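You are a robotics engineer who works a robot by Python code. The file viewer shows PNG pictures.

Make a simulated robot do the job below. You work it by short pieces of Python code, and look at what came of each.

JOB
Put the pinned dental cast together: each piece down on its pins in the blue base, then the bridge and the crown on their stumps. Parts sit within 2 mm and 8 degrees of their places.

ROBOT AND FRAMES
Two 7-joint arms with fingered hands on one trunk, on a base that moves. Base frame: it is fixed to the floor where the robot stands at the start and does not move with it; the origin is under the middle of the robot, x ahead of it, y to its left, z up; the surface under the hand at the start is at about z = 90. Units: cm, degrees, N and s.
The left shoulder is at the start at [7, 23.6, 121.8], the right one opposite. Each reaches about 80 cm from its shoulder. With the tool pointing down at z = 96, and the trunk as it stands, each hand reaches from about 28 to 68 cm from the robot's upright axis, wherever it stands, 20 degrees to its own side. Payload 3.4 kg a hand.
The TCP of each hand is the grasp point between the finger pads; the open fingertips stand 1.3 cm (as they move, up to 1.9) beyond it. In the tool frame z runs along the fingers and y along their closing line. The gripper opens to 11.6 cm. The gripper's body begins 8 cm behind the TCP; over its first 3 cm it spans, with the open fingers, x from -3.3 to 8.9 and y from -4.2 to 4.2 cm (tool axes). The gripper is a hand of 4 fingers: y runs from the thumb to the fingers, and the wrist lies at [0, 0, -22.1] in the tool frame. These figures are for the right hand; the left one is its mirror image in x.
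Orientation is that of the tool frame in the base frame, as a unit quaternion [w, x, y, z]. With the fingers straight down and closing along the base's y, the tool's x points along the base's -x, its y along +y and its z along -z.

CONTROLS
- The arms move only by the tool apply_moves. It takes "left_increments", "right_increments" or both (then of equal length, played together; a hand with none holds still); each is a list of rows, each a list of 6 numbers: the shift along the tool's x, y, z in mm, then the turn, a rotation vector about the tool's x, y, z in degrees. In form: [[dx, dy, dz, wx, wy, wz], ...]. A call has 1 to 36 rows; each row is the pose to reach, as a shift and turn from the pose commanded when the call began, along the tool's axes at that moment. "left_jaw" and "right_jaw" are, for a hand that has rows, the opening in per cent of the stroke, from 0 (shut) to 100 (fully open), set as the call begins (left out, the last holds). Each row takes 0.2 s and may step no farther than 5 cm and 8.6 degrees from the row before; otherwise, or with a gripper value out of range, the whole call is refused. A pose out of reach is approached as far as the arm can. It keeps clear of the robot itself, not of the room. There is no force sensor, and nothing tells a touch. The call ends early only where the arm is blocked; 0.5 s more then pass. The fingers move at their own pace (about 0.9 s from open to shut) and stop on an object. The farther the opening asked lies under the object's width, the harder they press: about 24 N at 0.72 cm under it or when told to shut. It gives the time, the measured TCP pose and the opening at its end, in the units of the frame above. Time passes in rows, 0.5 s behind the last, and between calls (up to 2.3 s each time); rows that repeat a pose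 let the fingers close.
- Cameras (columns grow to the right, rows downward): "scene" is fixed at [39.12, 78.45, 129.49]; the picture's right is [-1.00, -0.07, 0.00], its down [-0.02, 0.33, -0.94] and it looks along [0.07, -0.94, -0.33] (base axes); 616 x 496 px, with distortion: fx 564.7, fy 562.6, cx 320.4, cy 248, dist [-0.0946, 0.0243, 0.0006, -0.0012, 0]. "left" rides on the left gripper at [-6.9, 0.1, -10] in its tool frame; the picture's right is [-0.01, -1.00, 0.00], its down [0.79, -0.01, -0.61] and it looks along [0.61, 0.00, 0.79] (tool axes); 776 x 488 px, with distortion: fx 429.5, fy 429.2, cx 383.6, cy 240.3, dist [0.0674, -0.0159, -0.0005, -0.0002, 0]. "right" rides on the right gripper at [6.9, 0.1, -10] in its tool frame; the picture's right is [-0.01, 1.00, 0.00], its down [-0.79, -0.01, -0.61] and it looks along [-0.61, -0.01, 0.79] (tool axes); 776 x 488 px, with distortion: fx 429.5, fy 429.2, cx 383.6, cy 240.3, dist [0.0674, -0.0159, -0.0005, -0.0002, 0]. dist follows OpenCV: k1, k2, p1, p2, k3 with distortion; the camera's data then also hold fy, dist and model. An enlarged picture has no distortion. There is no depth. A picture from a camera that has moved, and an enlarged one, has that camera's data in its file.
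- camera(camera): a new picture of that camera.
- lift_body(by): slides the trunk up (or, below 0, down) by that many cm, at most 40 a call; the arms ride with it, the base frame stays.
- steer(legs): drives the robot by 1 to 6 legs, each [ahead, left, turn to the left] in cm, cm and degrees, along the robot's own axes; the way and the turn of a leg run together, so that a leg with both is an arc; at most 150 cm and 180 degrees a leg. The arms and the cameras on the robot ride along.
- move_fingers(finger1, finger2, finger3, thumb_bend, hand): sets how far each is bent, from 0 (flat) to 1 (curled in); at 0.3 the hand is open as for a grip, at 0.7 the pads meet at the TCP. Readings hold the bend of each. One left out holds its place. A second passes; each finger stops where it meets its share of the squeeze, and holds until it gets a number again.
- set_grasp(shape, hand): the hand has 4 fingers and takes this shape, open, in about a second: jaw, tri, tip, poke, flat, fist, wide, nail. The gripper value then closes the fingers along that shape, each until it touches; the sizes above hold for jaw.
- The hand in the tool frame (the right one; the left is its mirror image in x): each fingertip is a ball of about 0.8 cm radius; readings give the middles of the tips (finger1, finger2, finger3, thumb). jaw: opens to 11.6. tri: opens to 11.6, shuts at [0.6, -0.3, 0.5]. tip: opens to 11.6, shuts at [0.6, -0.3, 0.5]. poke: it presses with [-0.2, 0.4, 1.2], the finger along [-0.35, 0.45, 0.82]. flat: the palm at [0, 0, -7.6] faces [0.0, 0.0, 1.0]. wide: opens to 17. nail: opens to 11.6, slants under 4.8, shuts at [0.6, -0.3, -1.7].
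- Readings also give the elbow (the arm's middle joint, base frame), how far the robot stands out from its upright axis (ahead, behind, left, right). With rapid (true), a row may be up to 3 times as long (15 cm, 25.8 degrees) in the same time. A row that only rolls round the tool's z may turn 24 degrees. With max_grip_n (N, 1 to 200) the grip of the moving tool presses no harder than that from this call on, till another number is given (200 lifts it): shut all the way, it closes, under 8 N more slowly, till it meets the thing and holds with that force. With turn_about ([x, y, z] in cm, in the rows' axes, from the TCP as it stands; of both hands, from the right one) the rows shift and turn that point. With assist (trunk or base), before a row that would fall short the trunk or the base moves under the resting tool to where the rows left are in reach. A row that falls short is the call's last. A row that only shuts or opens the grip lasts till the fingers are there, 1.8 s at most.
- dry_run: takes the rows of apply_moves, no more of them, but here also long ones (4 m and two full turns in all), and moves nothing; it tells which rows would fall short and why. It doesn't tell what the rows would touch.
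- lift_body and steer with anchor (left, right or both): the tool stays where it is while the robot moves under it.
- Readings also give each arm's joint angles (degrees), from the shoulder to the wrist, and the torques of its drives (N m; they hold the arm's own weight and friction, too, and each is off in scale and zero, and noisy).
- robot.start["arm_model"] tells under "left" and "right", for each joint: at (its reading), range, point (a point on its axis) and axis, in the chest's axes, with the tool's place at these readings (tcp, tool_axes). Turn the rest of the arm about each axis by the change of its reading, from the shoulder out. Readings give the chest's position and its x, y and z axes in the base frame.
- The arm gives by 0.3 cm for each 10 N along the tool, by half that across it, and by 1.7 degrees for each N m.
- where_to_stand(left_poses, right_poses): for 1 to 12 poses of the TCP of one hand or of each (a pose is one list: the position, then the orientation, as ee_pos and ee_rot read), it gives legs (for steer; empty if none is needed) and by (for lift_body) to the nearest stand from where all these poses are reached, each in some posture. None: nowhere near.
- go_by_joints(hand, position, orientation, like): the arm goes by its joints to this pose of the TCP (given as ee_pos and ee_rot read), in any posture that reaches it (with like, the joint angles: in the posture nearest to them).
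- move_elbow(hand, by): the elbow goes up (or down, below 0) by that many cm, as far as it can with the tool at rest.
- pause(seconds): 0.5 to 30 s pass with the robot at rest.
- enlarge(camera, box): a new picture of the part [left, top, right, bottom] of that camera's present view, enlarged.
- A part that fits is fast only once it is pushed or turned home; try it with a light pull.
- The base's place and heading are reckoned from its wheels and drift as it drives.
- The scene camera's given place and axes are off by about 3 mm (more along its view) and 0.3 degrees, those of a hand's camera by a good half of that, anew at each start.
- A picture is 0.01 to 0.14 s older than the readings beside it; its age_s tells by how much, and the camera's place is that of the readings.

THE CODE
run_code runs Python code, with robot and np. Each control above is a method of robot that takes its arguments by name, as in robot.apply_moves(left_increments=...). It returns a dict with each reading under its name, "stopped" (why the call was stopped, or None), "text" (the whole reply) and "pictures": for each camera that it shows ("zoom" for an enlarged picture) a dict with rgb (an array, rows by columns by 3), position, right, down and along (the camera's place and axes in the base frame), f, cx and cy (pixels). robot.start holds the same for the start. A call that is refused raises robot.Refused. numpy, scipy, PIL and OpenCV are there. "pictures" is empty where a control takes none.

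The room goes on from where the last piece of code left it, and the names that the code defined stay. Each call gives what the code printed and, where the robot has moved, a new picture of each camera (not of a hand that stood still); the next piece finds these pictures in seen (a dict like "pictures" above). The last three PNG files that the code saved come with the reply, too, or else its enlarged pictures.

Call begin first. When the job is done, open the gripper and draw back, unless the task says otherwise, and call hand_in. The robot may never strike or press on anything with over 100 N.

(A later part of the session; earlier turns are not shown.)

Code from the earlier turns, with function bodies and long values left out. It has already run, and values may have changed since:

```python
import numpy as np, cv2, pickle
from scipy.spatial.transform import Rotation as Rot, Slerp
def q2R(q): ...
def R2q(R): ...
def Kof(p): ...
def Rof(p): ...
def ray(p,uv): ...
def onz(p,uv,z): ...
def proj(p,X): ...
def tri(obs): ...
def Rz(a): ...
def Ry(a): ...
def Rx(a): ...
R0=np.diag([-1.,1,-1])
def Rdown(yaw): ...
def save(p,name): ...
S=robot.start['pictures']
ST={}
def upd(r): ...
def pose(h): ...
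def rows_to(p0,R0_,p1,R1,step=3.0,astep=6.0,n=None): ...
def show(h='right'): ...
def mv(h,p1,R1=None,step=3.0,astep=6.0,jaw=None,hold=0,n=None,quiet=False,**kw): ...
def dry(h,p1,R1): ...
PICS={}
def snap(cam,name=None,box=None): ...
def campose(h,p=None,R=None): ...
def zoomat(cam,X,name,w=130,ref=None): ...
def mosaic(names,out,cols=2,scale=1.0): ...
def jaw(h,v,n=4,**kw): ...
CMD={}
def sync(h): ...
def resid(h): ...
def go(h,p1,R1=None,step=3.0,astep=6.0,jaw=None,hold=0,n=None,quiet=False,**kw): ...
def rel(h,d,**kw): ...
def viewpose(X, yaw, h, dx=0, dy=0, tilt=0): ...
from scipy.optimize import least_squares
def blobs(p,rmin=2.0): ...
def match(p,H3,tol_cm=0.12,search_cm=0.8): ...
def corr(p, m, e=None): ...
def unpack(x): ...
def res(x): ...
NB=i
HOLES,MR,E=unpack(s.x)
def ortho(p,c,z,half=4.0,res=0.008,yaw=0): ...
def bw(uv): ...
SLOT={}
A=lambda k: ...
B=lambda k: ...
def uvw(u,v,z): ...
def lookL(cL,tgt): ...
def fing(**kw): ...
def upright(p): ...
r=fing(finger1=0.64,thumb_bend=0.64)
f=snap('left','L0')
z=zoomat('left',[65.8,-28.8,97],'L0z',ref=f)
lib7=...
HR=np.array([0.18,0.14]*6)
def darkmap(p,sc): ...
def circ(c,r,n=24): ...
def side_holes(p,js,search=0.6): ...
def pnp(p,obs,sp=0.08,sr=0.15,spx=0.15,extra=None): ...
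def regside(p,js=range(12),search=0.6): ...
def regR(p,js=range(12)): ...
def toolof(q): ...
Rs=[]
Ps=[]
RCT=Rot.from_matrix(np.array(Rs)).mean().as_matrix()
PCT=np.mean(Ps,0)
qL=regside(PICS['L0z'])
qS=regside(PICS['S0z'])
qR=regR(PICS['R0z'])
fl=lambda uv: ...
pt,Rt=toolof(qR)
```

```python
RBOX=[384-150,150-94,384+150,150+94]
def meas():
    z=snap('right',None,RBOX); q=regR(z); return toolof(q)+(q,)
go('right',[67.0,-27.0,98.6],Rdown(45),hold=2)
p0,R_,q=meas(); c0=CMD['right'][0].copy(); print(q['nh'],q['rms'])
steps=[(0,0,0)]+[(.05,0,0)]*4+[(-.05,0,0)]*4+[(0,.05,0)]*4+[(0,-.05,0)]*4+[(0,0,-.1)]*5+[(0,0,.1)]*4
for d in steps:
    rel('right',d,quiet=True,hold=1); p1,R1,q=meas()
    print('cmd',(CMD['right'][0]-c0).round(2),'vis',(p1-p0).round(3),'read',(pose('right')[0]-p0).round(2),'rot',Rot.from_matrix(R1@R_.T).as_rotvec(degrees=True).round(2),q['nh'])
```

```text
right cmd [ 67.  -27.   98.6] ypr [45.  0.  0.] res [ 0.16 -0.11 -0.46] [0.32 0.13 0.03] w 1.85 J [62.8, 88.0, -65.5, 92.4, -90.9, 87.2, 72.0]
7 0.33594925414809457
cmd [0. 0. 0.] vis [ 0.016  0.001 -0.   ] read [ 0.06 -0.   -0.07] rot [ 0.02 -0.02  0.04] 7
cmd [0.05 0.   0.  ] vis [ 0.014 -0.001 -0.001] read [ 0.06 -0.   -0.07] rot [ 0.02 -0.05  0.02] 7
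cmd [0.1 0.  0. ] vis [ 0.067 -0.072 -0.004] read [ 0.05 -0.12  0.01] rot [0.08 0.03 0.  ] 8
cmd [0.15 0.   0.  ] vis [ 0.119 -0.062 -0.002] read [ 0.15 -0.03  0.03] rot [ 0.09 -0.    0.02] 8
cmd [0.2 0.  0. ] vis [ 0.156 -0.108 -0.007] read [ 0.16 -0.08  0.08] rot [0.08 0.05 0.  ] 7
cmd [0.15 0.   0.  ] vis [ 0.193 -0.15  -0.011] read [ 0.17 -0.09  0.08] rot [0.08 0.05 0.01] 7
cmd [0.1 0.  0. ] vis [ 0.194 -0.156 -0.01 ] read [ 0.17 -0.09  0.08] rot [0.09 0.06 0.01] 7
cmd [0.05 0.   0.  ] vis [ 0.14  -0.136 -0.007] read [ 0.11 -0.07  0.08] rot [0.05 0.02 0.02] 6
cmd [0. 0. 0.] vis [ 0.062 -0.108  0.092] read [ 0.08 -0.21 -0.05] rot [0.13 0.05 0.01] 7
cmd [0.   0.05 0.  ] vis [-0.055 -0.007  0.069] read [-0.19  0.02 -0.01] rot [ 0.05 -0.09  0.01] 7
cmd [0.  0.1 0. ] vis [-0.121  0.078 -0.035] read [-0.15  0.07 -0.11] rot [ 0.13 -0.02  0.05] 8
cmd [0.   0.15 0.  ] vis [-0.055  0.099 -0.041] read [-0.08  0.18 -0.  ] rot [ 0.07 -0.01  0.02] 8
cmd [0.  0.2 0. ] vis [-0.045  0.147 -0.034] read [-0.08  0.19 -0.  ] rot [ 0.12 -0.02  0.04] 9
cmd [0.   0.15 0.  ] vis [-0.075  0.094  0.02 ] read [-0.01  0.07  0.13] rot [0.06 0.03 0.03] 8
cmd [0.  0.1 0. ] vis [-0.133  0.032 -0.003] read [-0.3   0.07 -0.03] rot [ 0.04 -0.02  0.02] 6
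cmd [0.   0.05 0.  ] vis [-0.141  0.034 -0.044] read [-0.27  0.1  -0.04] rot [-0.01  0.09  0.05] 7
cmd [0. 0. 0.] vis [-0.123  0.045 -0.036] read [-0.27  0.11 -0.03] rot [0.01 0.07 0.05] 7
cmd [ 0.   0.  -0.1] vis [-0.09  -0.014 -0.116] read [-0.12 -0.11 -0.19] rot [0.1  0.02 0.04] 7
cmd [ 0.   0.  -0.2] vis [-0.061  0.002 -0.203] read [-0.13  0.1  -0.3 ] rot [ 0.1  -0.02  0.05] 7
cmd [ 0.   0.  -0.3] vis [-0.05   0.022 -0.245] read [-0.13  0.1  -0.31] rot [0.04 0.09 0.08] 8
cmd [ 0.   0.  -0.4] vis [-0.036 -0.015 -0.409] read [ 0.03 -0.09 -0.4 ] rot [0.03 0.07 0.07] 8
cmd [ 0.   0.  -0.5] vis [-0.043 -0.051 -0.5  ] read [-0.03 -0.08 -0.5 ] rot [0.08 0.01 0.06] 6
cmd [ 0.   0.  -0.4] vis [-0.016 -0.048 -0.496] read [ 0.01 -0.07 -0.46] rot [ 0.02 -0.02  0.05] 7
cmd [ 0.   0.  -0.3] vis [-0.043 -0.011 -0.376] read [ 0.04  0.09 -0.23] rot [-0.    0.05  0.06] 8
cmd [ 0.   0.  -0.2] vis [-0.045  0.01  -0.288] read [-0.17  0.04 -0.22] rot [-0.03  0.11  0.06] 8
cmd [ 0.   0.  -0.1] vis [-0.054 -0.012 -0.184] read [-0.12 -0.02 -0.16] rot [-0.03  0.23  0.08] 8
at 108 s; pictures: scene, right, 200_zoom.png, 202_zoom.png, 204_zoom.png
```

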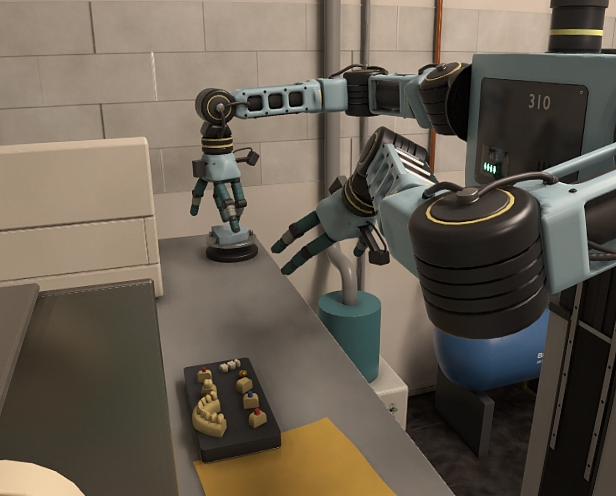

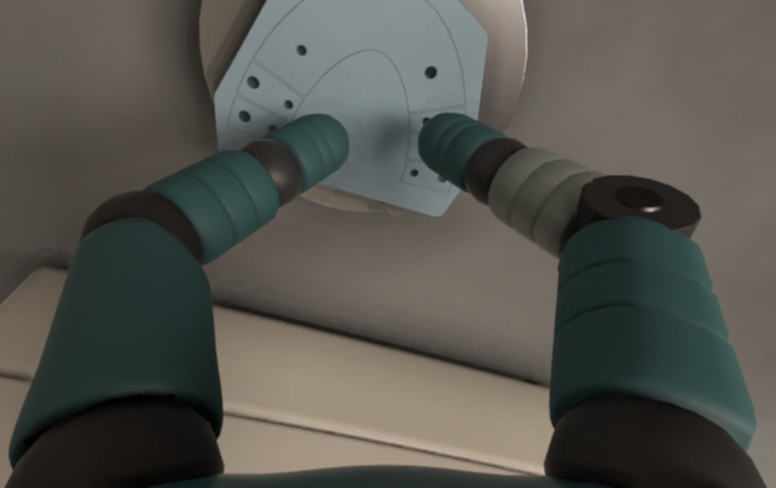

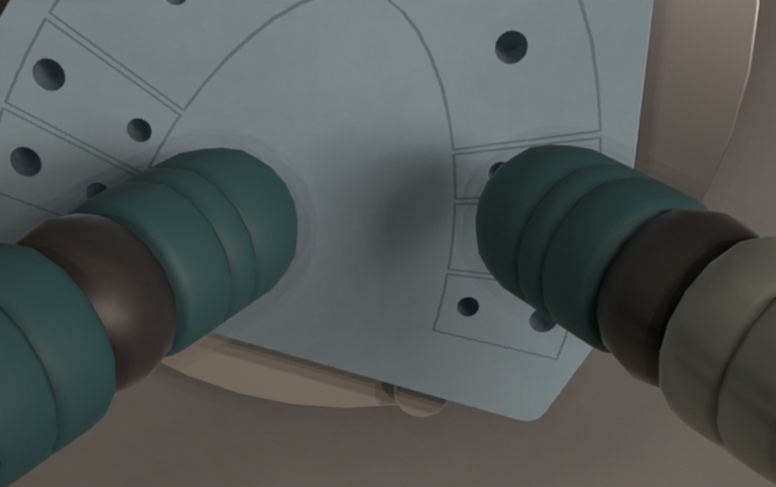

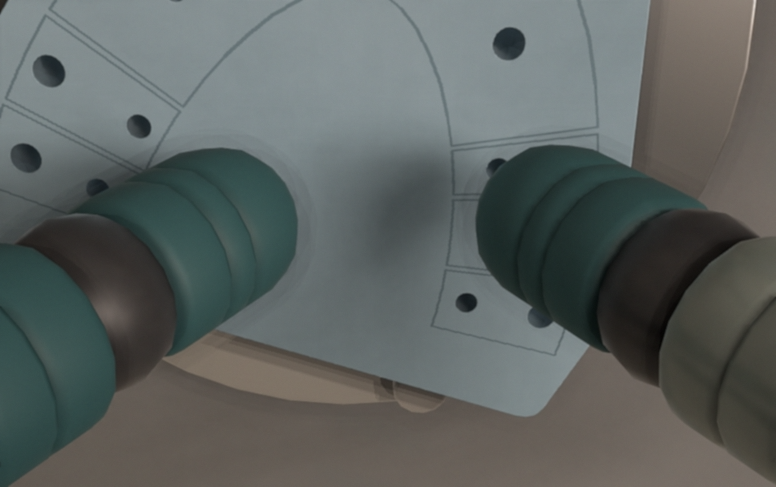

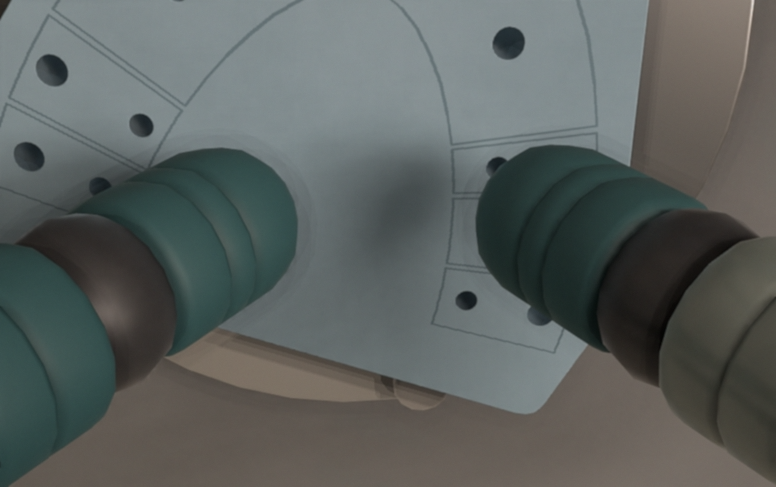

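```python
lib8=r'''
PROF=np.array([(1,0),(0.95,0.72),(0.8,1.12),(0.6,1.26)])
def die_model(k,prof=None):
    prof=PROF if prof is None else prof
    fp=SLOT[k]['fp']; full=np.r_[prof,(prof*[-1,1])[::-1]]; V=[]
    for b,l in((fp[0],fp[3]),(fp[1],fp[2])):
        for t,h in full: V.append(np.r_[(b+l)/2+t*(b-l)/2,h])
    V=np.array(V); n=len(full); F=[list(range(n)),list(range(n,2*n))]+[[i,(i+1)%n,n+(i+1)%n,n+i] for i in range(n)]
    c=V.mean(0); N=[]
    for f in F:
        P=V[f]; nn=np.linalg.svd(P-P.mean(0))[2][2]; N.append(nn if nn@(P.mean(0)-c)>0 else -nn)
    Ed=[]
    for s in(0,1):
        for i in range(n): Ed.append((s*n+i,s*n+(i+1)%n,s,2+i,True))
    for i in range(n): Ed.append((i,n+i,2+(i-1)%n,2+i,False))
    return dict(V=V,F=F,N=np.array(N),E=Ed,k=k)
def istan(c):
    c=np.asarray(c,float); r,g,b=c[...,0],c[...,1],c[...,2]
    return (r>45)&(r>1.3*b)&(g>1.15*b)&(r>g)&(g>0.68*r)
def isfinger(c):
    c=np.asarray(c,float); r,g,b=c[...,0],c[...,1],c[...,2]
    return (g>1.3*r)&(b>1.2*r)&(g>0.9*b)
def isstump(c):
    c=np.asarray(c,float); r,g,b=c[...,0],c[...,1],c[...,2]
    return (r>1.9*g)|((b>1.6*r)&(b>1.25*g))
def samp(im,uv): 
    sh=uv.shape[:-1]; u=uv.reshape(-1,1,2).astype(np.float32); out=[]
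    for i in range(0,len(u),30000): out.append(cv2.remap(im,u[i:i+30000,:,0],u[i:i+30000,:,1],cv2.INTER_LINEAR,borderMode=cv2.BORDER_CONSTANT,borderValue=0))
    return np.concatenate(out).reshape(sh+im.shape[2:])
def edge_obs(p,M,T,r,ds=0.05):
    t,R=T; V=M['V']@R.T+t; N=M['N']@R.T; o=np.array(p['position'])
    vis=np.array([(o-V[f].mean(0))@N[i]/np.linalg.norm(o-V[f].mean(0)) for i,f in enumerate(M['F'])])
    if 'flt' not in p: p['flt']=cv2.GaussianBlur(p['rgb'].astype(np.float32),(0,0),0.8)
    im=p['flt']; H,W=im.shape[:2]; cuv=proj(p,V.mean(0)); out=[]
    for a,b,f,g,sharp in M['E']:
        sil=(vis[f]>0)!=(vis[g]>0)
        if not sil and not(sharp and vis[f]>0.08 and vis[g]>0.08): continue
        L=np.linalg.norm(V[a]-V[b]); n=max(1,int(L/ds)); s=(np.arange(n)+.5)/n; s=s[(s*L>0.05)&((1-s)*L>0.05)]
        if not len(s): continue
        Xl=M['V'][a]+s[:,None]*(M['V'][b]-M['V'][a]); uv=proj(p,Xl@R.T+t); e=proj(p,V[b])-proj(p,V[a])
        if np.linalg.norm(e)<3: continue
        nn=np.array([e[1],-e[0]])/np.linalg.norm(e)
        if nn@(uv.mean(0)-cuv)<0: nn=-nn
        d=np.arange(-r-4,r+4.01,0.5); P=samp(im,uv[:,None]+d[None,:,None]*nn)
        G=np.linalg.norm(P[:,2:]-P[:,:-2],axis=2); dd=d[1:-1]
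        ti=istan(P); bad=isfinger(P)|isstump(P)
        for i in range(len(s)):
            if not(r+5<uv[i,0]<W-r-5 and r+5<uv[i,1]<H-r-5): continue
            best=None
            for j in range(6,len(dd)-6):
                if G[i,j]>=G[i,j-1] and G[i,j]>G[i,j+1] and G[i,j]>4:
                    if not ti[i,j+1-6] or bad[i,max(0,j-7):j+10].any(): continue
                    if sil and ti[i,j+1+6] and not p.get('anybg'): continue
                    if not sil and not ti[i,j+1+6]: continue
                    sc=min(G[i,j],25)*np.exp(-dd[j]**2/(2*r*r))
                    if best is None or sc>best[0]:
                        w=np.maximum(G[i,j-3:j+4]-0.4*G[i,j],0); best=(sc,(w*dd[j-3:j+4]).sum()/w.sum())
            if best: out.append((Xl[i],uv[i]+best[1]*nn,nn,1.0 if sil else 0.7))
    return out
def moveT(T,x): return T[0]+x[:3],Rot.from_rotvec(x[3:],degrees=True).as_matrix()@T[1]
def fit_die(pics,M,T,sig,rs=(14,8,4,3),pts=(),prior=None):
    # sig: prior sd (cm x3, deg x3) about the starting pose; pts: (pic, local point, uv, sd px)
    T0=T if prior is None else prior; sig=np.array(sig,float); x=np.r_[T[0]-T0[0],Rot.from_matrix(T[1]@T0[1].T).as_rotvec(degrees=True)]
    for r in rs:
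        O=[]
        for p in pics:
            sc=p['f']/np.linalg.norm(T[0]-p['position'])/150
            o=edge_obs(p,M,moveT(T0,x),max(2,r*sc))
            if o: O.append((p,)+tuple(np.array([a[i] for a in o]) for i in range(4)))
        def f(x):
            t,R=moveT(T0,x); out=[((proj(p,X@R.T+t)-uv)*nn).sum(1)*w/max(0.7,r/5) for p,X,uv,nn,w in O]
            out+=[(proj(p,R@np.array(X)+t)-uv)/sd for p,X,uv,sd in pts]
            return np.concatenate(out+[x/sig])
        s=least_squares(f,x,loss='cauchy',x_scale=sig); x=s.x
    rr=s.fun[:-6]*0.7
    sd=np.sqrt(np.diag(np.linalg.inv(s.jac.T@s.jac+np.diag(1e-9/sig**2))))
    return moveT(T0,x),dict(n=len(rr),inl=int((abs(rr)<1).sum()),med=float(np.median(abs(rr))) if len(rr) else -1,sd=sd)
def draw_die(p,M,T,im=None,col=(0,255,0)):
    im=p['rgb'].copy() if im is None else im
    t,R=T; V=M['V']@R.T+t; N=M['N']@R.T; o=np.array(p['position']); uv=proj(p,V)
    vis=np.array([(o-V[f].mean(0))@N[i] for i,f in enumerate(M['F'])])
    for a,b,f,g,sharp in M['E']:
        if vis[f]>0 or vis[g]>0: cv2.line(im,tuple(np.round(uv[a]*16).astype(int).tolist()),tuple(np.round(uv[b]*16).astype(int).tolist()),col,1,cv2.LINE_AA,4)
    return im
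def ypr(R): return Rot.from_matrix(R).as_euler('ZYX',degrees=True).round(2)
'''
open('lib8.py','w').write(lib8); exec(lib8)
ZT=91.95
ends={'redS':((210,68),(448,82)),'redL':((1007-776,136),(1162-776,73)),'blue':((243,555-487),(431,588-487)),'tooth':((1010-776,520-487),(1221-776,560-487)),'flat':((194,1117-974),(385,1038-974))}
TR={}; ims=[]
for nm,(a,b) in ends.items():
    pb=B(nm); pa=A(nm); a=onz(pb,a,ZT); b=onz(pb,b,ZT); t=(a-b)/np.linalg.norm(a-b); ang=np.degrees(np.arctan2(t[1],t[0]))
    print(nm,'len',np.linalg.norm(a-b).round(3),ang.round(1)); best=None
    for k in (['P5'] if nm=='redS' else ['M6','M7','N6','N7']):
        for flip in (0,180):
            c=(a+b)/2+np.cross([0,0,1],t)*(0.3 if k=='P5' else 0.48); M=die_model(k); T=(c,Rz(ang+flip+(-3.5 if flip else 3.5)))
            Ta,ia=fit_die([pa],M,T,[.2,.2,.01,.1,.1,5],rs=(20,10,5,3)); Tb,ib=fit_die([pb],M,T,[.2,.2,.01,.1,.1,5],rs=(20,10,5,3))
            print('  ',k,flip,Ta[0],ypr(Ta[1])[0],ia['inl'],ia['n'],round(ia['med'],2),'|',Tb[0],ypr(Tb[1])[0],ib['inl'],ib['n'],round(ib['med'],2))
            sc=ia['inl']+ib['inl']
            if best is None or sc>best[0]: best=(sc,k,Ta,Tb)
    TR[nm]=best; M=die_model(best[1]); ims+=[draw_die(pa,M,best[2])[40:440,150:620],draw_die(pb,M,best[3])[20:420,130:600]]
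mosaic(ims,'m.png',cols=4)
```

```text
redS len 1.715 18.8
   P5 0 [57.911 21.45  91.951] 22.43 50 58 0.27 | [57.857 21.287 92.196] 21.31 73 105 0.32
   P5 180 [57.886 21.441 91.956] -163.3 96 101 0.21 | [57.854 21.155 92.422] -164.67 115 141 0.29
redL len 1.716 53.4
   M6 0 [49.887 29.251 91.95 ] 58.71 57 70 0.19 | [49.846 29.303 91.955] 54.98 72 96 0.43
   M6 180 [49.926 29.176 91.951] -128.5 57 61 0.24 | [50.023 28.993 92.141] -130.91 86 111 0.45
   M7 0 [49.918 29.236 91.951] 58.84 61 69 0.15 | [49.984 29.03  92.189] 56.08 78 100 0.39
   M7 180 [49.831 29.057 92.206] -128.67 111 115 0.18 | [50.116 28.812 92.316] -128.9 90 116 0.46
   N6 0 [49.907 29.225 91.95 ] 58.62 60 71 0.18 | [49.865 29.264 91.954] 55.82 73 99 0.4
   N6 180 [50.076 29.51  91.379] -128.76 102 106 0.28 | [50.031 29.007 92.158] -130.76 75 106 0.42
   N7 0 [49.923 29.21  91.949] 58.61 58 71 0.19 | [49.945 29.087 92.103] 56.54 71 98 0.47
   N7 180 [49.848 29.122 92.135] -128.97 102 117 0.39 | [50.115 28.846 92.299] -130.65 85 115 0.35
blue len 1.713 9.4
   M6 0 [51.146 25.97  92.27 ] 12.87 126 160 0.49 | [51.454 25.692 92.389] 13.67 79 104 0.53
   M6 180 [51.323 26.062 91.952] -175.34 85 101 0.42 | [51.257 26.056 91.947] -171.5 40 62 0.67
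   M7 0 [50.873 25.693 92.953] 13.77 91 143 0.65 | [51.464 25.685 92.451] 13.46 92 108 0.4
   M7 180 [51.329 26.029 91.951] -174.79 84 103 0.35 | [51.278 26.018 91.95 ] -172.5 44 62 0.58
   N6 0 [51.115 25.912 92.349] 12.95 149 162 0.39 | [51.444 25.668 92.382] 13.37 80 105 0.41
   N6 180 [51.332 26.076 91.953] -175.05 82 101 0.43 | [51.263 26.07  91.946] -170.9 40 60 0.66
   N7 0 [50.816 25.669 92.966] 13.08 110 143 0.47 | [51.437 25.708 92.395] 12.76 93 107 0.26
   N7 180 [51.339 26.054 91.953] -175.73 82 100 0.43 | [51.28  26.044 91.951] -172.34 43 63 0.55
tooth len 1.709 9.3
   M6 0 [56.533 24.641 91.953] 13.33 86 109 0.28 | [56.49  24.73  91.775] 13.14 71 98 0.41
   M6 180 [56.52  24.611 91.953] -174.51 89 106 0.31 | [56.524 24.297 92.364] -174.49 92 119 0.33
   M7 0 [56.544 24.61  91.952] 13.44 86 97 0.27 | [56.514 24.578 91.949] 13.19 69 100 0.4
   M7 180 [56.315 24.495 92.265] -173.85 121 129 0.26 | [56.537 24.154 92.519] -173.53 100 129 0.36
   N6 0 [56.536 24.61  91.954] 13.34 88 107 0.3 | [56.492 24.578 91.947] 12.77 74 102 0.45
   N6 180 [56.532 24.627 91.953] -174.21 88 103 0.28 | [56.528 24.362 92.293] -174.21 94 126 0.35
   N7 0 [56.527 24.588 91.952] 13.32 86 96 0.27 | [56.49  24.555 91.949] 12.84 76 98 0.41
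   N7 180 [56.534 24.603 91.959] -174.8 115 128 0.32 | [56.542 24.218 92.467] -174.04 109 132 0.31
flat len 1.702 49.3
   M6 0 [52.439 22.838 92.344] 53.97 112 146 0.33 | [52.713 22.707 92.26 ] 52.33 71 120 0.8
   M6 180 [52.672 22.916 91.951] -133.3 50 65 0.47 | [52.599 22.873 91.952] -131.99 44 74 0.83
   M7 0 [51.946 22.603 93.257] 54.03 111 131 0.26 | [52.796 22.55  92.518] 54.38 98 122 0.28
   M7 180 [52.699 22.895 91.95 ] -132.86 48 62 0.52 | [52.876 22.41  92.649] -130.48 52 91 0.88
   N6 0 [52.349 22.769 92.531] 54.06 131 145 0.23 | [52.663 22.787 92.143] 54.03 88 123 0.37
   N6 180 [52.662 22.927 91.95 ] -133.14 47 63 0.54 | [52.596 22.887 91.951] -131.76 47 76 0.78
   N7 0 [52.629 22.953 91.952] 53.77 77 96 0.22 | [52.728 22.659 92.328] 53.99 98 120 0.37
   N7 180 [52.685 22.918 91.95 ] -133.59 46 63 0.52 | [52.62  22.874 91.949] -132.71 45 73 0.64
at 108 s; pictures: m.png
```

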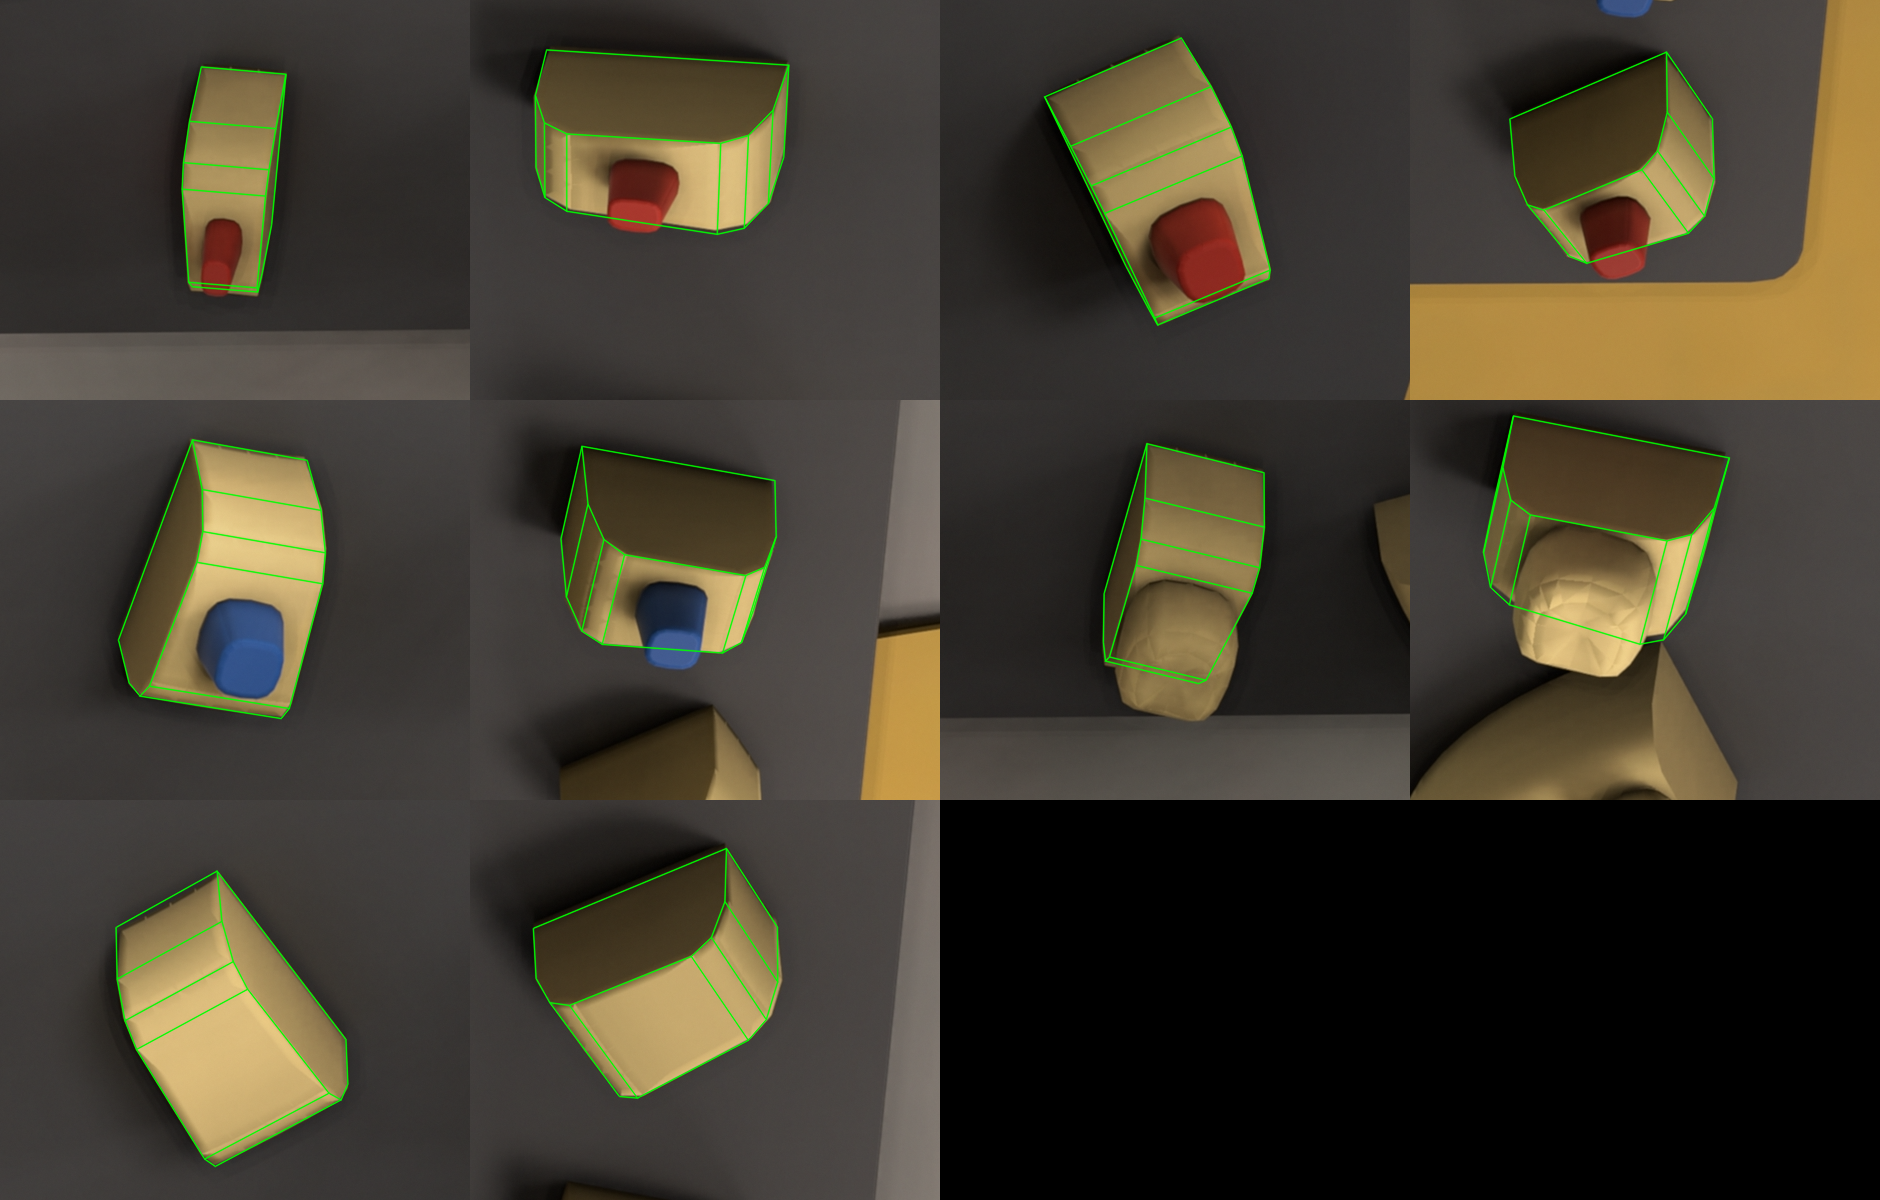

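```python
lib9=r'''
BIAS=0.0
def irls(fd,fp,x,scale,it=3):
    for _ in range(it):
        w=1/np.sqrt(1+fd(x)**2) if _>0 or True else 1
        s=least_squares(lambda x:np.r_[fd(x)*w,fp(x)],x,x_scale=scale,max_nfev=6); x=s.x
    return s
def fit_die(pics,M,T,sig,rs=(14,8,4,3),pts=(),prior=None):
    T0=T if prior is None else prior; sig=np.array(sig,float); x=np.r_[T[0]-T0[0],Rot.from_matrix(T[1]@T0[1].T).as_rotvec(degrees=True)]
    for r in rs:
        O=[]
        for p in pics:
            sc=p['f']/np.linalg.norm(T[0]-p['position'])/150
            o=edge_obs(p,M,moveT(T0,x),max(2,r*sc))
            if o: O.append((p,)+tuple(np.array([a[i] for a in o]) for i in range(4)))
        def f(x):
            t,R=moveT(T0,x); out=[(((proj(p,X@R.T+t)-uv)*nn).sum(1)+BIAS*(w==1))*w/max(0.7,r/3) for p,X,uv,nn,w in O]
            out+=[(proj(p,R@np.array(X)+t)-uv)/max(sd,r/6) for p,X,uv,sd in pts]
            return np.concatenate(out+[np.zeros(0)])
        s=irls(f,lambda x:x/sig,x,sig); x=s.x
    rr=f(x)
    sd=np.sqrt(np.diag(np.linalg.inv(s.jac.T@s.jac)))
    return moveT(T0,x),dict(n=len(rr),inl=int((abs(rr)<1).sum()),med=round(float(np.median(abs(rr))),2) if len(rr) else -1,sd=sd)
'''
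open('lib9.py','w').write(lib9); exec(lib9)
ID={'redS':('P5',-163.5),'redL':('M7',-128.7),'blue':('N6',13),'tooth':('N7',-174.5),'flat':('M6',54)}
FP0={k:SLOT[k]['fp'].copy() for k in SLOT}
def setmodel(y):
    global PROF
    PROF=np.array([(1,0),(y[0],y[1]),(y[2],y[3]),(y[4],y[5])])
    for k in SLOT: SLOT[k]['fp']=FP0[k]+np.sign(FP0[k])*[y[6],y[7]]
y=np.array([.95,.72,.8,1.12,.6,1.26,0,0])
views=[]
for nm,(k,a) in ID.items():
    for p,T in((A(nm),TR[nm][2]),(B(nm),TR[nm][3])):
        v=T[0]-p['position']; c=p['position']+v*(ZT+0.6-p['position'][2])/(v[2]+0.6)-[0,0,0]; c[2]=ZT
        views.append([nm,k,p,(c,Rz(a))])
for it in range(2):
    setmodel(y); OO=[]
    for v in views:
        M=die_model(v[1]); v[3],inf=fit_die([v[2]],M,v[3],[.2,.2,.001,.01,.01,5],rs=(16,8,4))
        if it==1: print(v[0],v[3][0],ypr(v[3][1]),inf['inl'],inf['n'],inf['med'])
        o=edge_obs(v[2],M,v[3],4); X=np.array([a[0] for a in o])
        # express samples as weights on vertices
        Wt=np.zeros((len(X),16))
        for i,xx in enumerate(X):
            for a,b,*_ in M['E']:
                e=M['V'][b]-M['V'][a]; s_=(xx-M['V'][a])@e/(e@e)
                if 0<=s_<=1 and np.linalg.norm(M['V'][a]+s_*e-xx)<1e-6: Wt[i,a]=1-s_; Wt[i,b]=s_; break
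        OO.append((Wt,)+tuple(np.array([a[i] for a in o]) for i in(1,2,3)))
    def fd(x):
        setmodel(x[:8]); out=[]; Ms={k:die_model(k)['V'] for k in SLOT}
        for i,(v,(Wt,uv,nn,w)) in enumerate(zip(views,OO)):
            e=x[10+3*i:13+3*i]; t,R=moveT(v[3],np.array([e[0],e[1],x[9],0,0,e[2]]))
            out.append((((proj(v[2],Wt@Ms[v[1]]@R.T+t)-uv)*nn).sum(1)+x[8]*(w==1))*w/0.5)
        return np.concatenate(out)
    s=irls(fd,lambda x:np.r_[x[6:8]/0.01,x[8]/1,x[9]/0.03],np.r_[y,BIAS,0,np.zeros(30)],0.1)
    y=s.x[:8]; BIAS=s.x[8]; print(y,BIAS,s.x[9],np.median(abs(fd(s.x)))*0.5)
setmodel(y)
```

```text
[0.963 0.747 0.814 1.13  0.564 1.252 0.012 0.008] -0.4854675196233728 0.012200567038097859 0.4249069581383795
redS [57.9   21.441 91.95 ] [-163.66    0.     -0.  ] 103 105 0.23
redS [57.842 21.4   91.95 ] [-164.31   -0.     -0.  ] 121 146 0.4
redL [49.915 29.198 91.95 ] [-128.72   -0.      0.01] 112 117 0.38
redL [49.909 29.213 91.95 ] [-128.41   -0.     -0.  ] 98 118 0.28
blue [51.28  26.055 91.95 ] [12.8  0.  -0. ] 141 161 0.49
blue [51.258 26.059 91.95 ] [12.72 -0.    0.  ] 92 106 0.42
tooth [56.547 24.611 91.95 ] [-174.52    0.      0.  ] 118 130 0.28
tooth [56.509 24.574 91.95 ] [-174.7    0.    -0. ] 120 137 0.26
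flat [52.639 22.929 91.95 ] [54.43  0.    0.  ] 122 145 0.57
flat [52.598 22.925 91.95 ] [53.43  0.    0.  ] 122 131 0.42
[0.973 0.738 0.815 1.137 0.55  1.258 0.015 0.012] -0.7731680213182347 -2.7742338081982674e-06 0.33993974847904374
at 108 s; pictures: none, as the robot has not moved
```

```python
TRAY={}
for nm in ID:
    vs=[v for v in views if v[0]==nm]; TRAY[ID[nm][0]]=(np.mean([v[3][0] for v in vs],0),np.mean([ypr(v[3][1])[0] for v in vs]))
print(TRAY)
def yawof(R): return Rot.from_matrix(R@R0.T).as_euler('ZYX',degrees=True)[0]
YAW=[yawof(CMD['right'][1])]
def goyaw(p,yaw,**kw):
    # unwrapped yaw, so that the roll goes the way the last joint allows
    y0=YAW[0]; p0=CMD['right'][0].copy(); n=max(1,int(np.ceil(abs(yaw-y0)/150)))
    for i in range(1,n+1):
        go('right',p0+(np.array(p)-p0)*i/n,Rdown(y0+(yaw-y0)*i/n),**kw); YAW[0]=y0+(yaw-y0)*i/n
W1=uvw(52,-33,110); W2=uvw(58,-14,108)
def to_tray(p,yaw,**kw):
    c=CMD['right'][0]; y0=YAW[0]
    goyaw([c[0],c[1],106],y0,quiet=True,**kw); goyaw(W1,y0+(yaw-y0)*0.4,quiet=True,**kw); goyaw(W2,y0+(yaw-y0)*0.7,quiet=True,**kw); goyaw([p[0],p[1],103],yaw,quiet=True,**kw); goyaw(p,yaw,hold=2,**kw)
def to_base(p,yaw,**kw):
    c=CMD['right'][0]; y0=YAW[0]
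    goyaw([c[0],c[1],104],y0,quiet=True,**kw); goyaw(W2,y0+(yaw-y0)*0.3,quiet=True,**kw); goyaw(W1,y0+(yaw-y0)*0.6,quiet=True,**kw); goyaw([p[0],p[1],105],yaw,quiet=True,**kw); goyaw(p,yaw,hold=2,**kw)
rel('right',[0,0,4]); fing(finger1=0.61,thumb_bend=0.61,finger2=0.03,finger3=0.03)
GT=np.array([1.9,0,1.60])
c,a=TRAY['N7']; yaw=(a-90)%360
to_tray(c+[0,0,3.0]-Rdown(yaw)@GT,yaw)
print(ST['right_fingertips'],ST['right_elbow'])
DBOX=[384-65,150-41,384+65,150+41]
z=snap('right','g0',[384-90,150-57,384+90,150+57])
```

```text
{'P5': (array([57.871, 21.42 , 91.95 ]), np.float64(-163.985)), 'M7': (array([49.912, 29.206, 91.95 ]), np.float64(-128.565)), 'N6': (array([51.269, 26.057, 91.95 ]), np.float64(12.760000000000002)), 'N7': (array([56.528, 24.592, 91.95 ]), np.float64(-174.61)), 'M6': (array([52.619, 22.927, 91.95 ]), np.float64(53.93))}
right cmd [ 67.  -27.  102.5] ypr [45.  0.  0.] res [-0.12 -0.16 -0.51] [ 0.26 -0.02 -0.08] w 1.85 J [65.4, 88.2, -61.7, 92.6, -90.4, 93.5, 72.1]
tips [[1.88, 2.15, 0.54], [-1.85, 8.98, -0.95], [-1.97, -8.95, -0.95], [1.94, -2.08, 0.54]] bend [0.61, 0.03, 0.03, 0.61] w 2.67
right cmd [56.35  26.484 96.55 ] ypr [95.39  0.    0.  ] res [ 0.13 -0.12 -0.19] [ 0.24  0.09 -0.2 ] w 2.65 J [80.2, 4.5, -85.4, 64.0, -100.4, 88.8, 76.9]
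[[1.88, 2.15, 0.54], [-1.85, 8.98, -0.95], [-1.97, -8.95, -0.95], [1.94, -2.08, 0.54]] [49.24, -3.42, 119.86]
at 118 s; pictures: scene, right, g0.png
```

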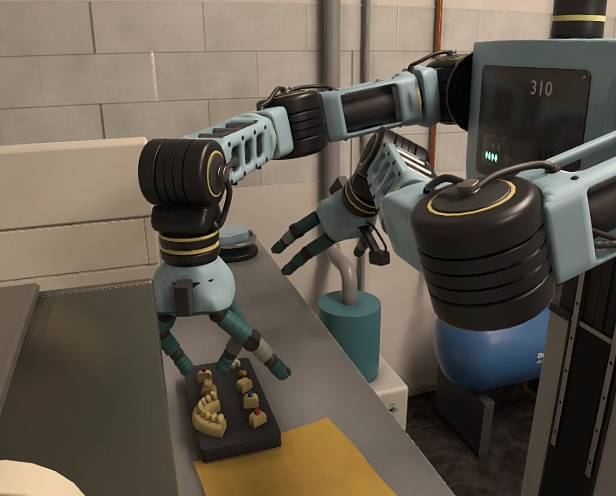

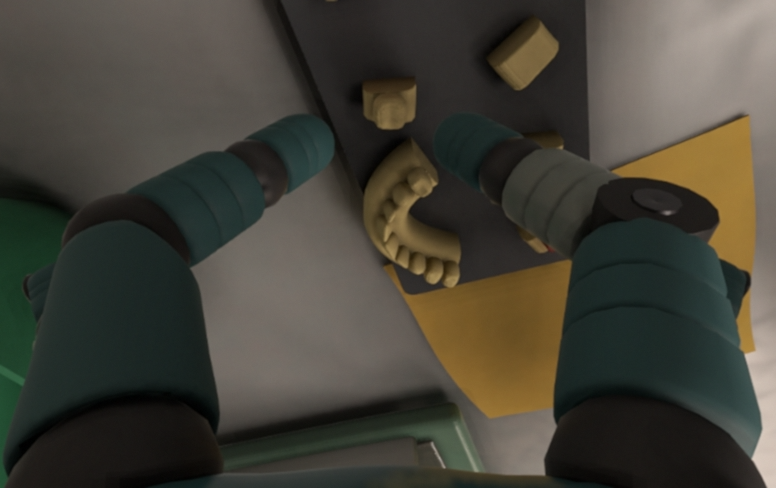

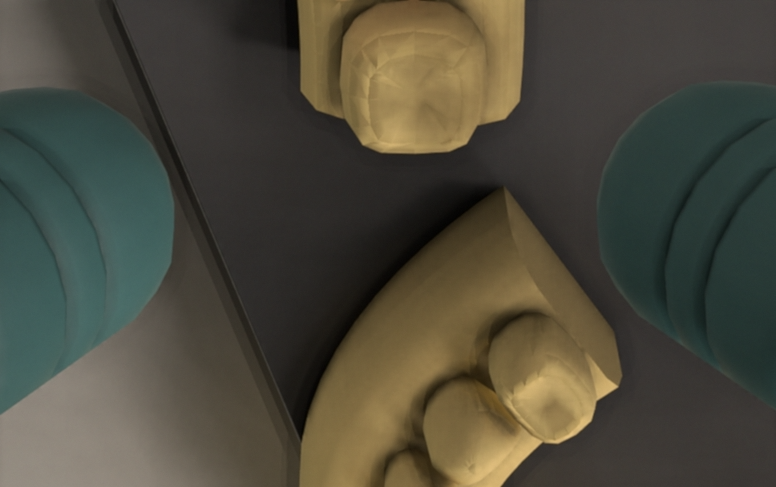

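```python
toU=lambda X:(np.array(X)@Rz(23.1))
p0_,p1_=corr(PICS['t0'],MR),corr(PICS['t1'],MR)
print('foot near edge',toU(onz(p0_,(430,303),90)),toU(onz(p1_,(432,380),90)), toU(onz(corr(PICS['t2'],MR),(8,222),90)))
for z_ in (96,97,98,99,100):
    P=toU(onz(p0_,np.array([(437,375),(347,420),(526,416),(437,470)],float),z_)); print(z_,P[:,:2].round(1).tolist())
pt,Rt=pose('right'); print('tips',[toU(pt+Rt@np.array(t)).round(1).tolist() for t in ST['right_fingertips']])
z=snap('left','Lx'); 
z=snap('right','g0',[0,130,260,420])
```

```text
foot near edge [76.516  3.885 90.   ] [76.639  4.104 90.   ] [77.919  1.683 90.   ]
96 [[77.3, 3.9], [82.8, -2.7], [82.4, 10.8], [90.8, 4.7]]
97 [[75.9, 3.7], [81.1, -2.5], [80.7, 10.2], [88.6, 4.4]]
98 [[74.5, 3.5], [79.4, -2.3], [79.0, 9.7], [86.4, 4.2]]
99 [[73.1, 3.3], [77.7, -2.1], [77.3, 9.1], [84.3, 4.0]]
100 [[71.7, 3.1], [75.9, -1.9], [75.6, 8.5], [82.1, 3.7]]
tips [[59.7, 1.0, 95.8], [54.3, 6.6, 97.3], [71.4, 1.2, 97.3], [63.7, -0.4, 95.8]]
at 118 s; pictures: Lx.png, g0.png
```

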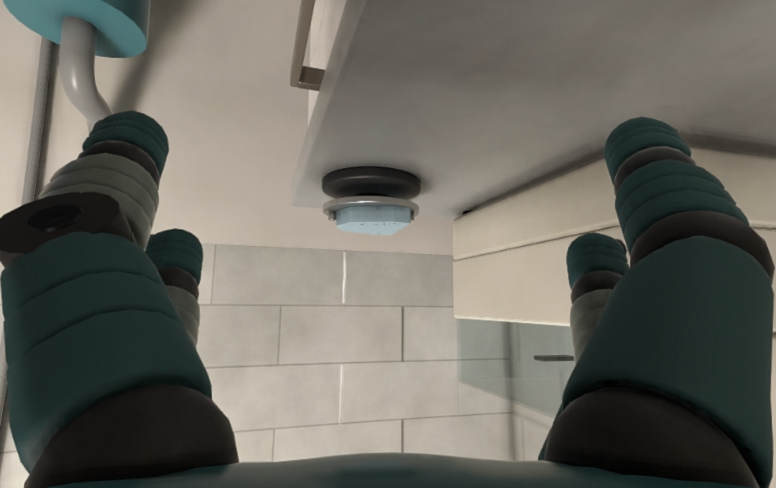

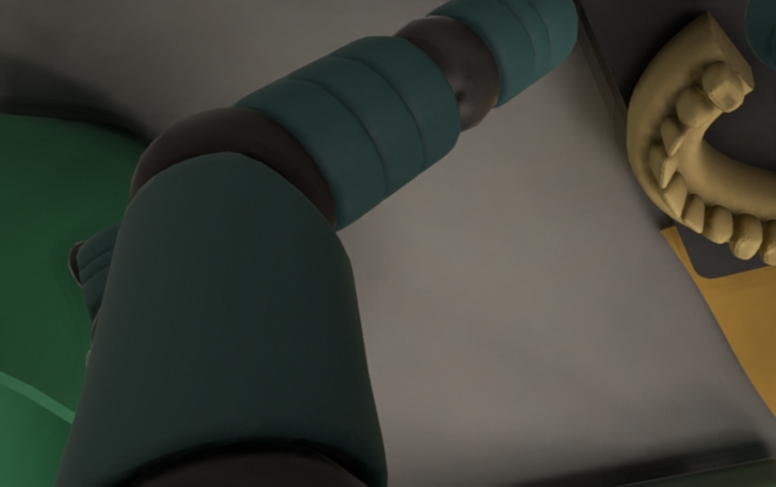

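```python
lib10=r'''
def rcam():
    pt,Rt=pose('right'); Rc=Rt@RCT
    return dict(position=pt+Rt@PCT,right=Rc[:,0],down=Rc[:,1],along=Rc[:,2],f=429.5,cx=383.6,cy=240.3,fy=429.2,dist=[0.0674,-0.0159,-0.0005,-0.0002,0])
def rz(X,w=130,name=None):
    u,v=proj(rcam(),np.array(X,float)); h=w*488/776
    u=np.clip(u,w/2,776-w/2); v=np.clip(v,h/2,488-h/2)
    return corr(snap('right',name,[u-w/2,v-h/2,u+w/2,v+h/2]),MR)
def intool(T,q):
    pt,Rt=toolof(q); return Rt.T@(T[0]-pt),Rt.T@T[1]
def fromtool(G,q):
    pt,Rt=toolof(q); return pt+Rt@G[0],Rt@G[1]
def fit_tray(k,T):
    q=rz(T[0]+[0,0,0.7],150); M=die_model(k)
    T2,inf=fit_die([q],M,T,[.2,.2,.1,.3,.3,2],rs=(30,16,8,4,3))
    return T2,inf,q,M
def approach(k,hs,tol=0.06,gt=None):
    gt=GT if gt is None else gt
    c,a=TRAY[k]; T=(c,Rz(a))
    for h in hs:
        for it in range(4):
            T2,inf,q,M=fit_tray(k,T); pt,Rt=toolof(q)
            err=T2[0]+[0,0,h]-(pt+Rt@gt)
            dy=(ypr(T2[1])[0]-90-yawof(Rt)+90)%180-90
            print('h',h,'err',err.round(2),'dyaw',round(dy,1),'die',T2[0].round(2),inf['inl'],inf['n'],inf['med'])
            assert inf['inl']>40 and np.linalg.norm(T2[0]-c)<0.6
            if np.linalg.norm(err[:2])<tol and abs(err[2])<0.07 and abs(dy)<1.0: break
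            R1=Rz(dy)@CMD['right'][1] if abs(dy)>0.7 else CMD['right'][1]
            p1=CMD['right'][0]+err+(CMD['right'][1]-R1)@gt
            go('right',p1,R1,step=0.5,hold=1,quiet=True)
    return T2,q,M
'''
open('lib10.py','w').write(lib10); exec(lib10)
fing(finger2=0.15,finger3=0.15)
# level the tool: its true lean is about 0.3 degrees off the tracked one
CMD['right']=(CMD['right'][0],Rot.from_rotvec([0.3,0.18,0],degrees=True).as_matrix()@CMD['right'][1])
goyaw(CMD['right'][0],YAW[0])
T,q,M=approach('N7',[1.5,0.5,0.0])
save(draw_die(q,M,T),'fit.png')
zoomat('scene',T[0]+[0,0,1],'S0z',w=100)
```

```text
tips [[1.88, 2.15, 0.54], [-1.91, 8.01, -0.2], [-1.93, -8.0, -0.2], [1.94, -2.08, 0.54]] bend [0.61, 0.15, 0.15, 0.61] w 2.65
right cmd [56.35  26.484 96.55 ] ypr [95.39  0.    0.  ] res [ 0.15 -0.16 -0.17] [ 0.24  0.09 -0.2 ] w 2.65 J [80.2, 4.6, -85.4, 64.2, -100.4, 88.8, 76.9]
h 1.5 err [-0.23  0.13 -1.37] dyaw 0.2 die [56.41 24.57 91.93] 108 141 0.36
h 1.5 err [ 0.07 -0.01  0.04] dyaw 0.2 die [56.44 24.54 91.91] 106 135 0.4
h 1.5 err [-0.03 -0.01 -0.05] dyaw 0.2 die [56.39 24.66 91.95] 107 137 0.36
h 0.5 err [-0.03 -0.01 -1.05] dyaw 0.1 die [56.39 24.66 91.95] 105 137 0.36
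h 0.5 err [-0.01  0.05  0.03] dyaw 0.1 die [56.47 24.46 91.95] 104 134 0.4
h 0.0 err [-0.01  0.04 -0.46] dyaw 0.5 die [56.48 24.45 91.96] 90 132 0.51
h 0.0 err [ 0.03 -0.06  0.07] dyaw 0.6 die [56.57 24.49 91.94] 84 127 0.66
h 0.0 err [-0.02 -0.04 -0.01] dyaw 0.3 die [56.4  24.56 92.09] 99 136 0.43
at 123 s; pictures: scene, right, fit.png, S0z.png
```

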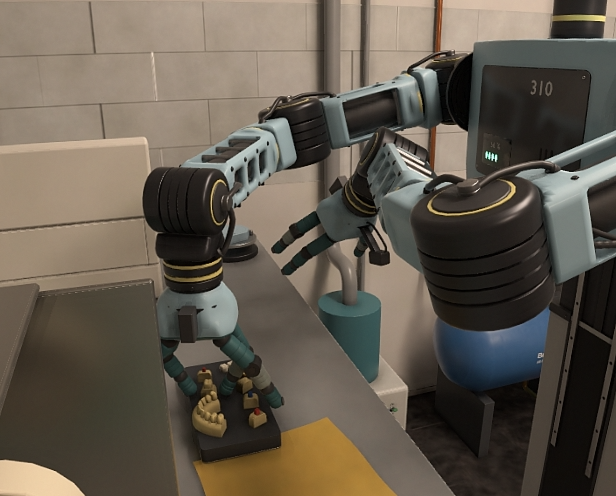

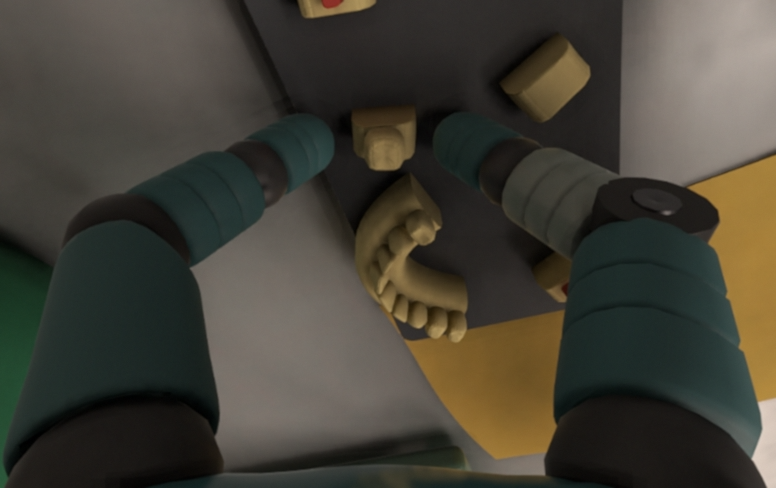

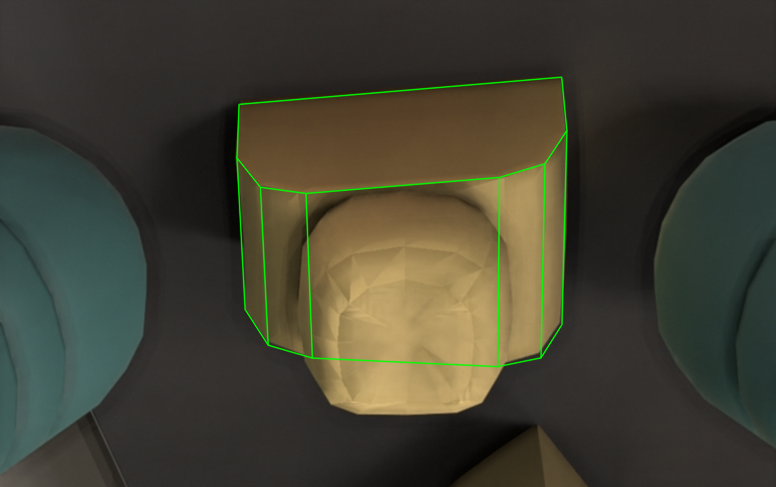

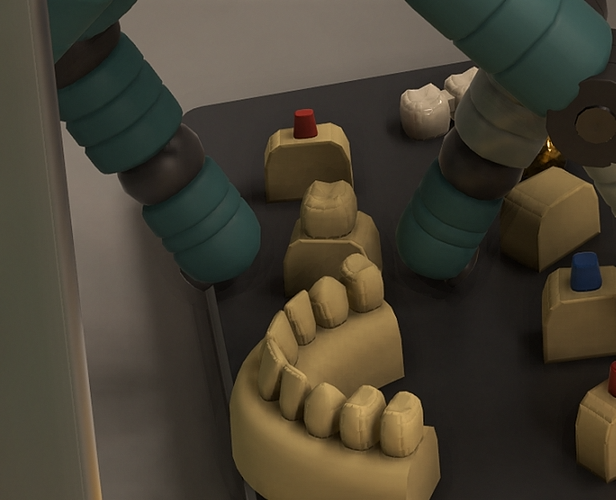

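```python
for sig in ([.2,.2,.1,.3,.3,2],[.3,.3,.3,.3,.3,2],[.3,.3,.3,2,2,2]):
    T2,inf=fit_die([q],M,T,sig,rs=(8,8,4,4,3,3)); G=intool(T2,q); print(G[0],ypr(T2[1]),inf)
p2=corr(PICS['t2'],MR)
print('machine foot',toU(onz(p2,np.array([(318,425),(215,425)],float),90)))
print('machine foot',toU(onz(corr(seen['right'],MR),np.array([(465,447)],float),90)))
for z_ in (100,105,110,115): print(z_,toU(onz(S['scene'],np.array([(155,282),(180,494),(40,293)],float),z_)).round(1).tolist())
```

```text
[1.942 0.017 1.605] [-174.53    0.6     0.08] {'n': 134, 'inl': 98, 'med': 0.39, 'sd': array([0.002, 0.004, 0.01 , 0.094, 0.174, 0.107])}
[1.941 0.017 1.605] [-174.55    0.6     0.07] {'n': 135, 'inl': 99, 'med': 0.38, 'sd': array([0.002, 0.004, 0.01 , 0.094, 0.175, 0.107])}
[1.941 0.016 1.603] [-174.57    0.73    0.04] {'n': 132, 'inl': 99, 'med': 0.42, 'sd': array([0.002, 0.004, 0.01 , 0.101, 0.22 , 0.113])}
machine foot [[63.984 22.284 90.   ]
 [72.292 21.969 90.   ]]
machine foot [[63.641 23.233 90.   ]]
100 [[65.3, -17.2, 100.0], [66.1, 24.0, 100.0], [80.1, -18.1, 100.0]]
105 [[65.6, -4.6, 105.0], [66.2, 29.5, 105.0], [77.9, -5.4, 105.0]]
110 [[65.8, 7.9, 110.0], [66.3, 35.1, 110.0], [75.6, 7.3, 110.0]]
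115 [[66.0, 20.5, 115.0], [66.4, 40.7, 115.0], [73.3, 20.0, 115.0]]
at 123 s; pictures: none, as the robot has not moved
```

```python
G0=G
rel('right',[0,0,0],max_grip_n=12,quiet=True)
fing(finger1=0.64,thumb_bend=0.64)
fing(finger1=0.72,thumb_bend=0.72)
upd(robot.pause(seconds=1)); print(ST['right_fingertips'],ST['right_bend'],ST['right_grip_width'])
def fit_hand(M,G,sig=(.15,.15,.15,3,3,3),rs=(24,12,6,4,3),w=140,name=None):
    pt,Rt=pose('right'); q=rz(pt+Rt@(G[0]-[0,0,0.4]),w,name)
    T,inf=fit_die([q],M,fromtool(G,q),sig,rs=rs); G=intool(T,q)
    print('in hand',G[0],'ypr',ypr(R0@G[1]),inf['inl'],inf['n'],inf['med']); return G,T,q
G,T,q=fit_hand(M,G0); save(draw_die(q,M,T),'fit.png')
zoomat('scene',T[0]+[0,0,1],'S0z',w=100)
```

```text
tips [[1.93, 1.71, 0.42], [-1.91, 8.01, -0.2], [-1.93, -8.0, -0.2], [1.9, -1.73, 0.53]] bend [0.64, 0.15, 0.15, 0.64] w 1.86
tips [[1.9, 1.45, 0.5], [-1.91, 8.01, -0.2], [-1.93, -8.0, -0.2], [1.8, -0.56, 0.36]] bend [0.66, 0.15, 0.15, 0.72] w 0.56
[[1.9, 1.45, 0.5], [-1.91, 8.01, -0.2], [-1.93, -8.0, -0.2], [1.94, -0.5, 0.31]] [0.66, 0.15, 0.15, 0.73] 0.43
in hand [1.926 0.048 1.603] ypr [90.94  5.    1.68] 40 44 0.08
at 126 s; pictures: scene, right, fit.png, S0z.png
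```

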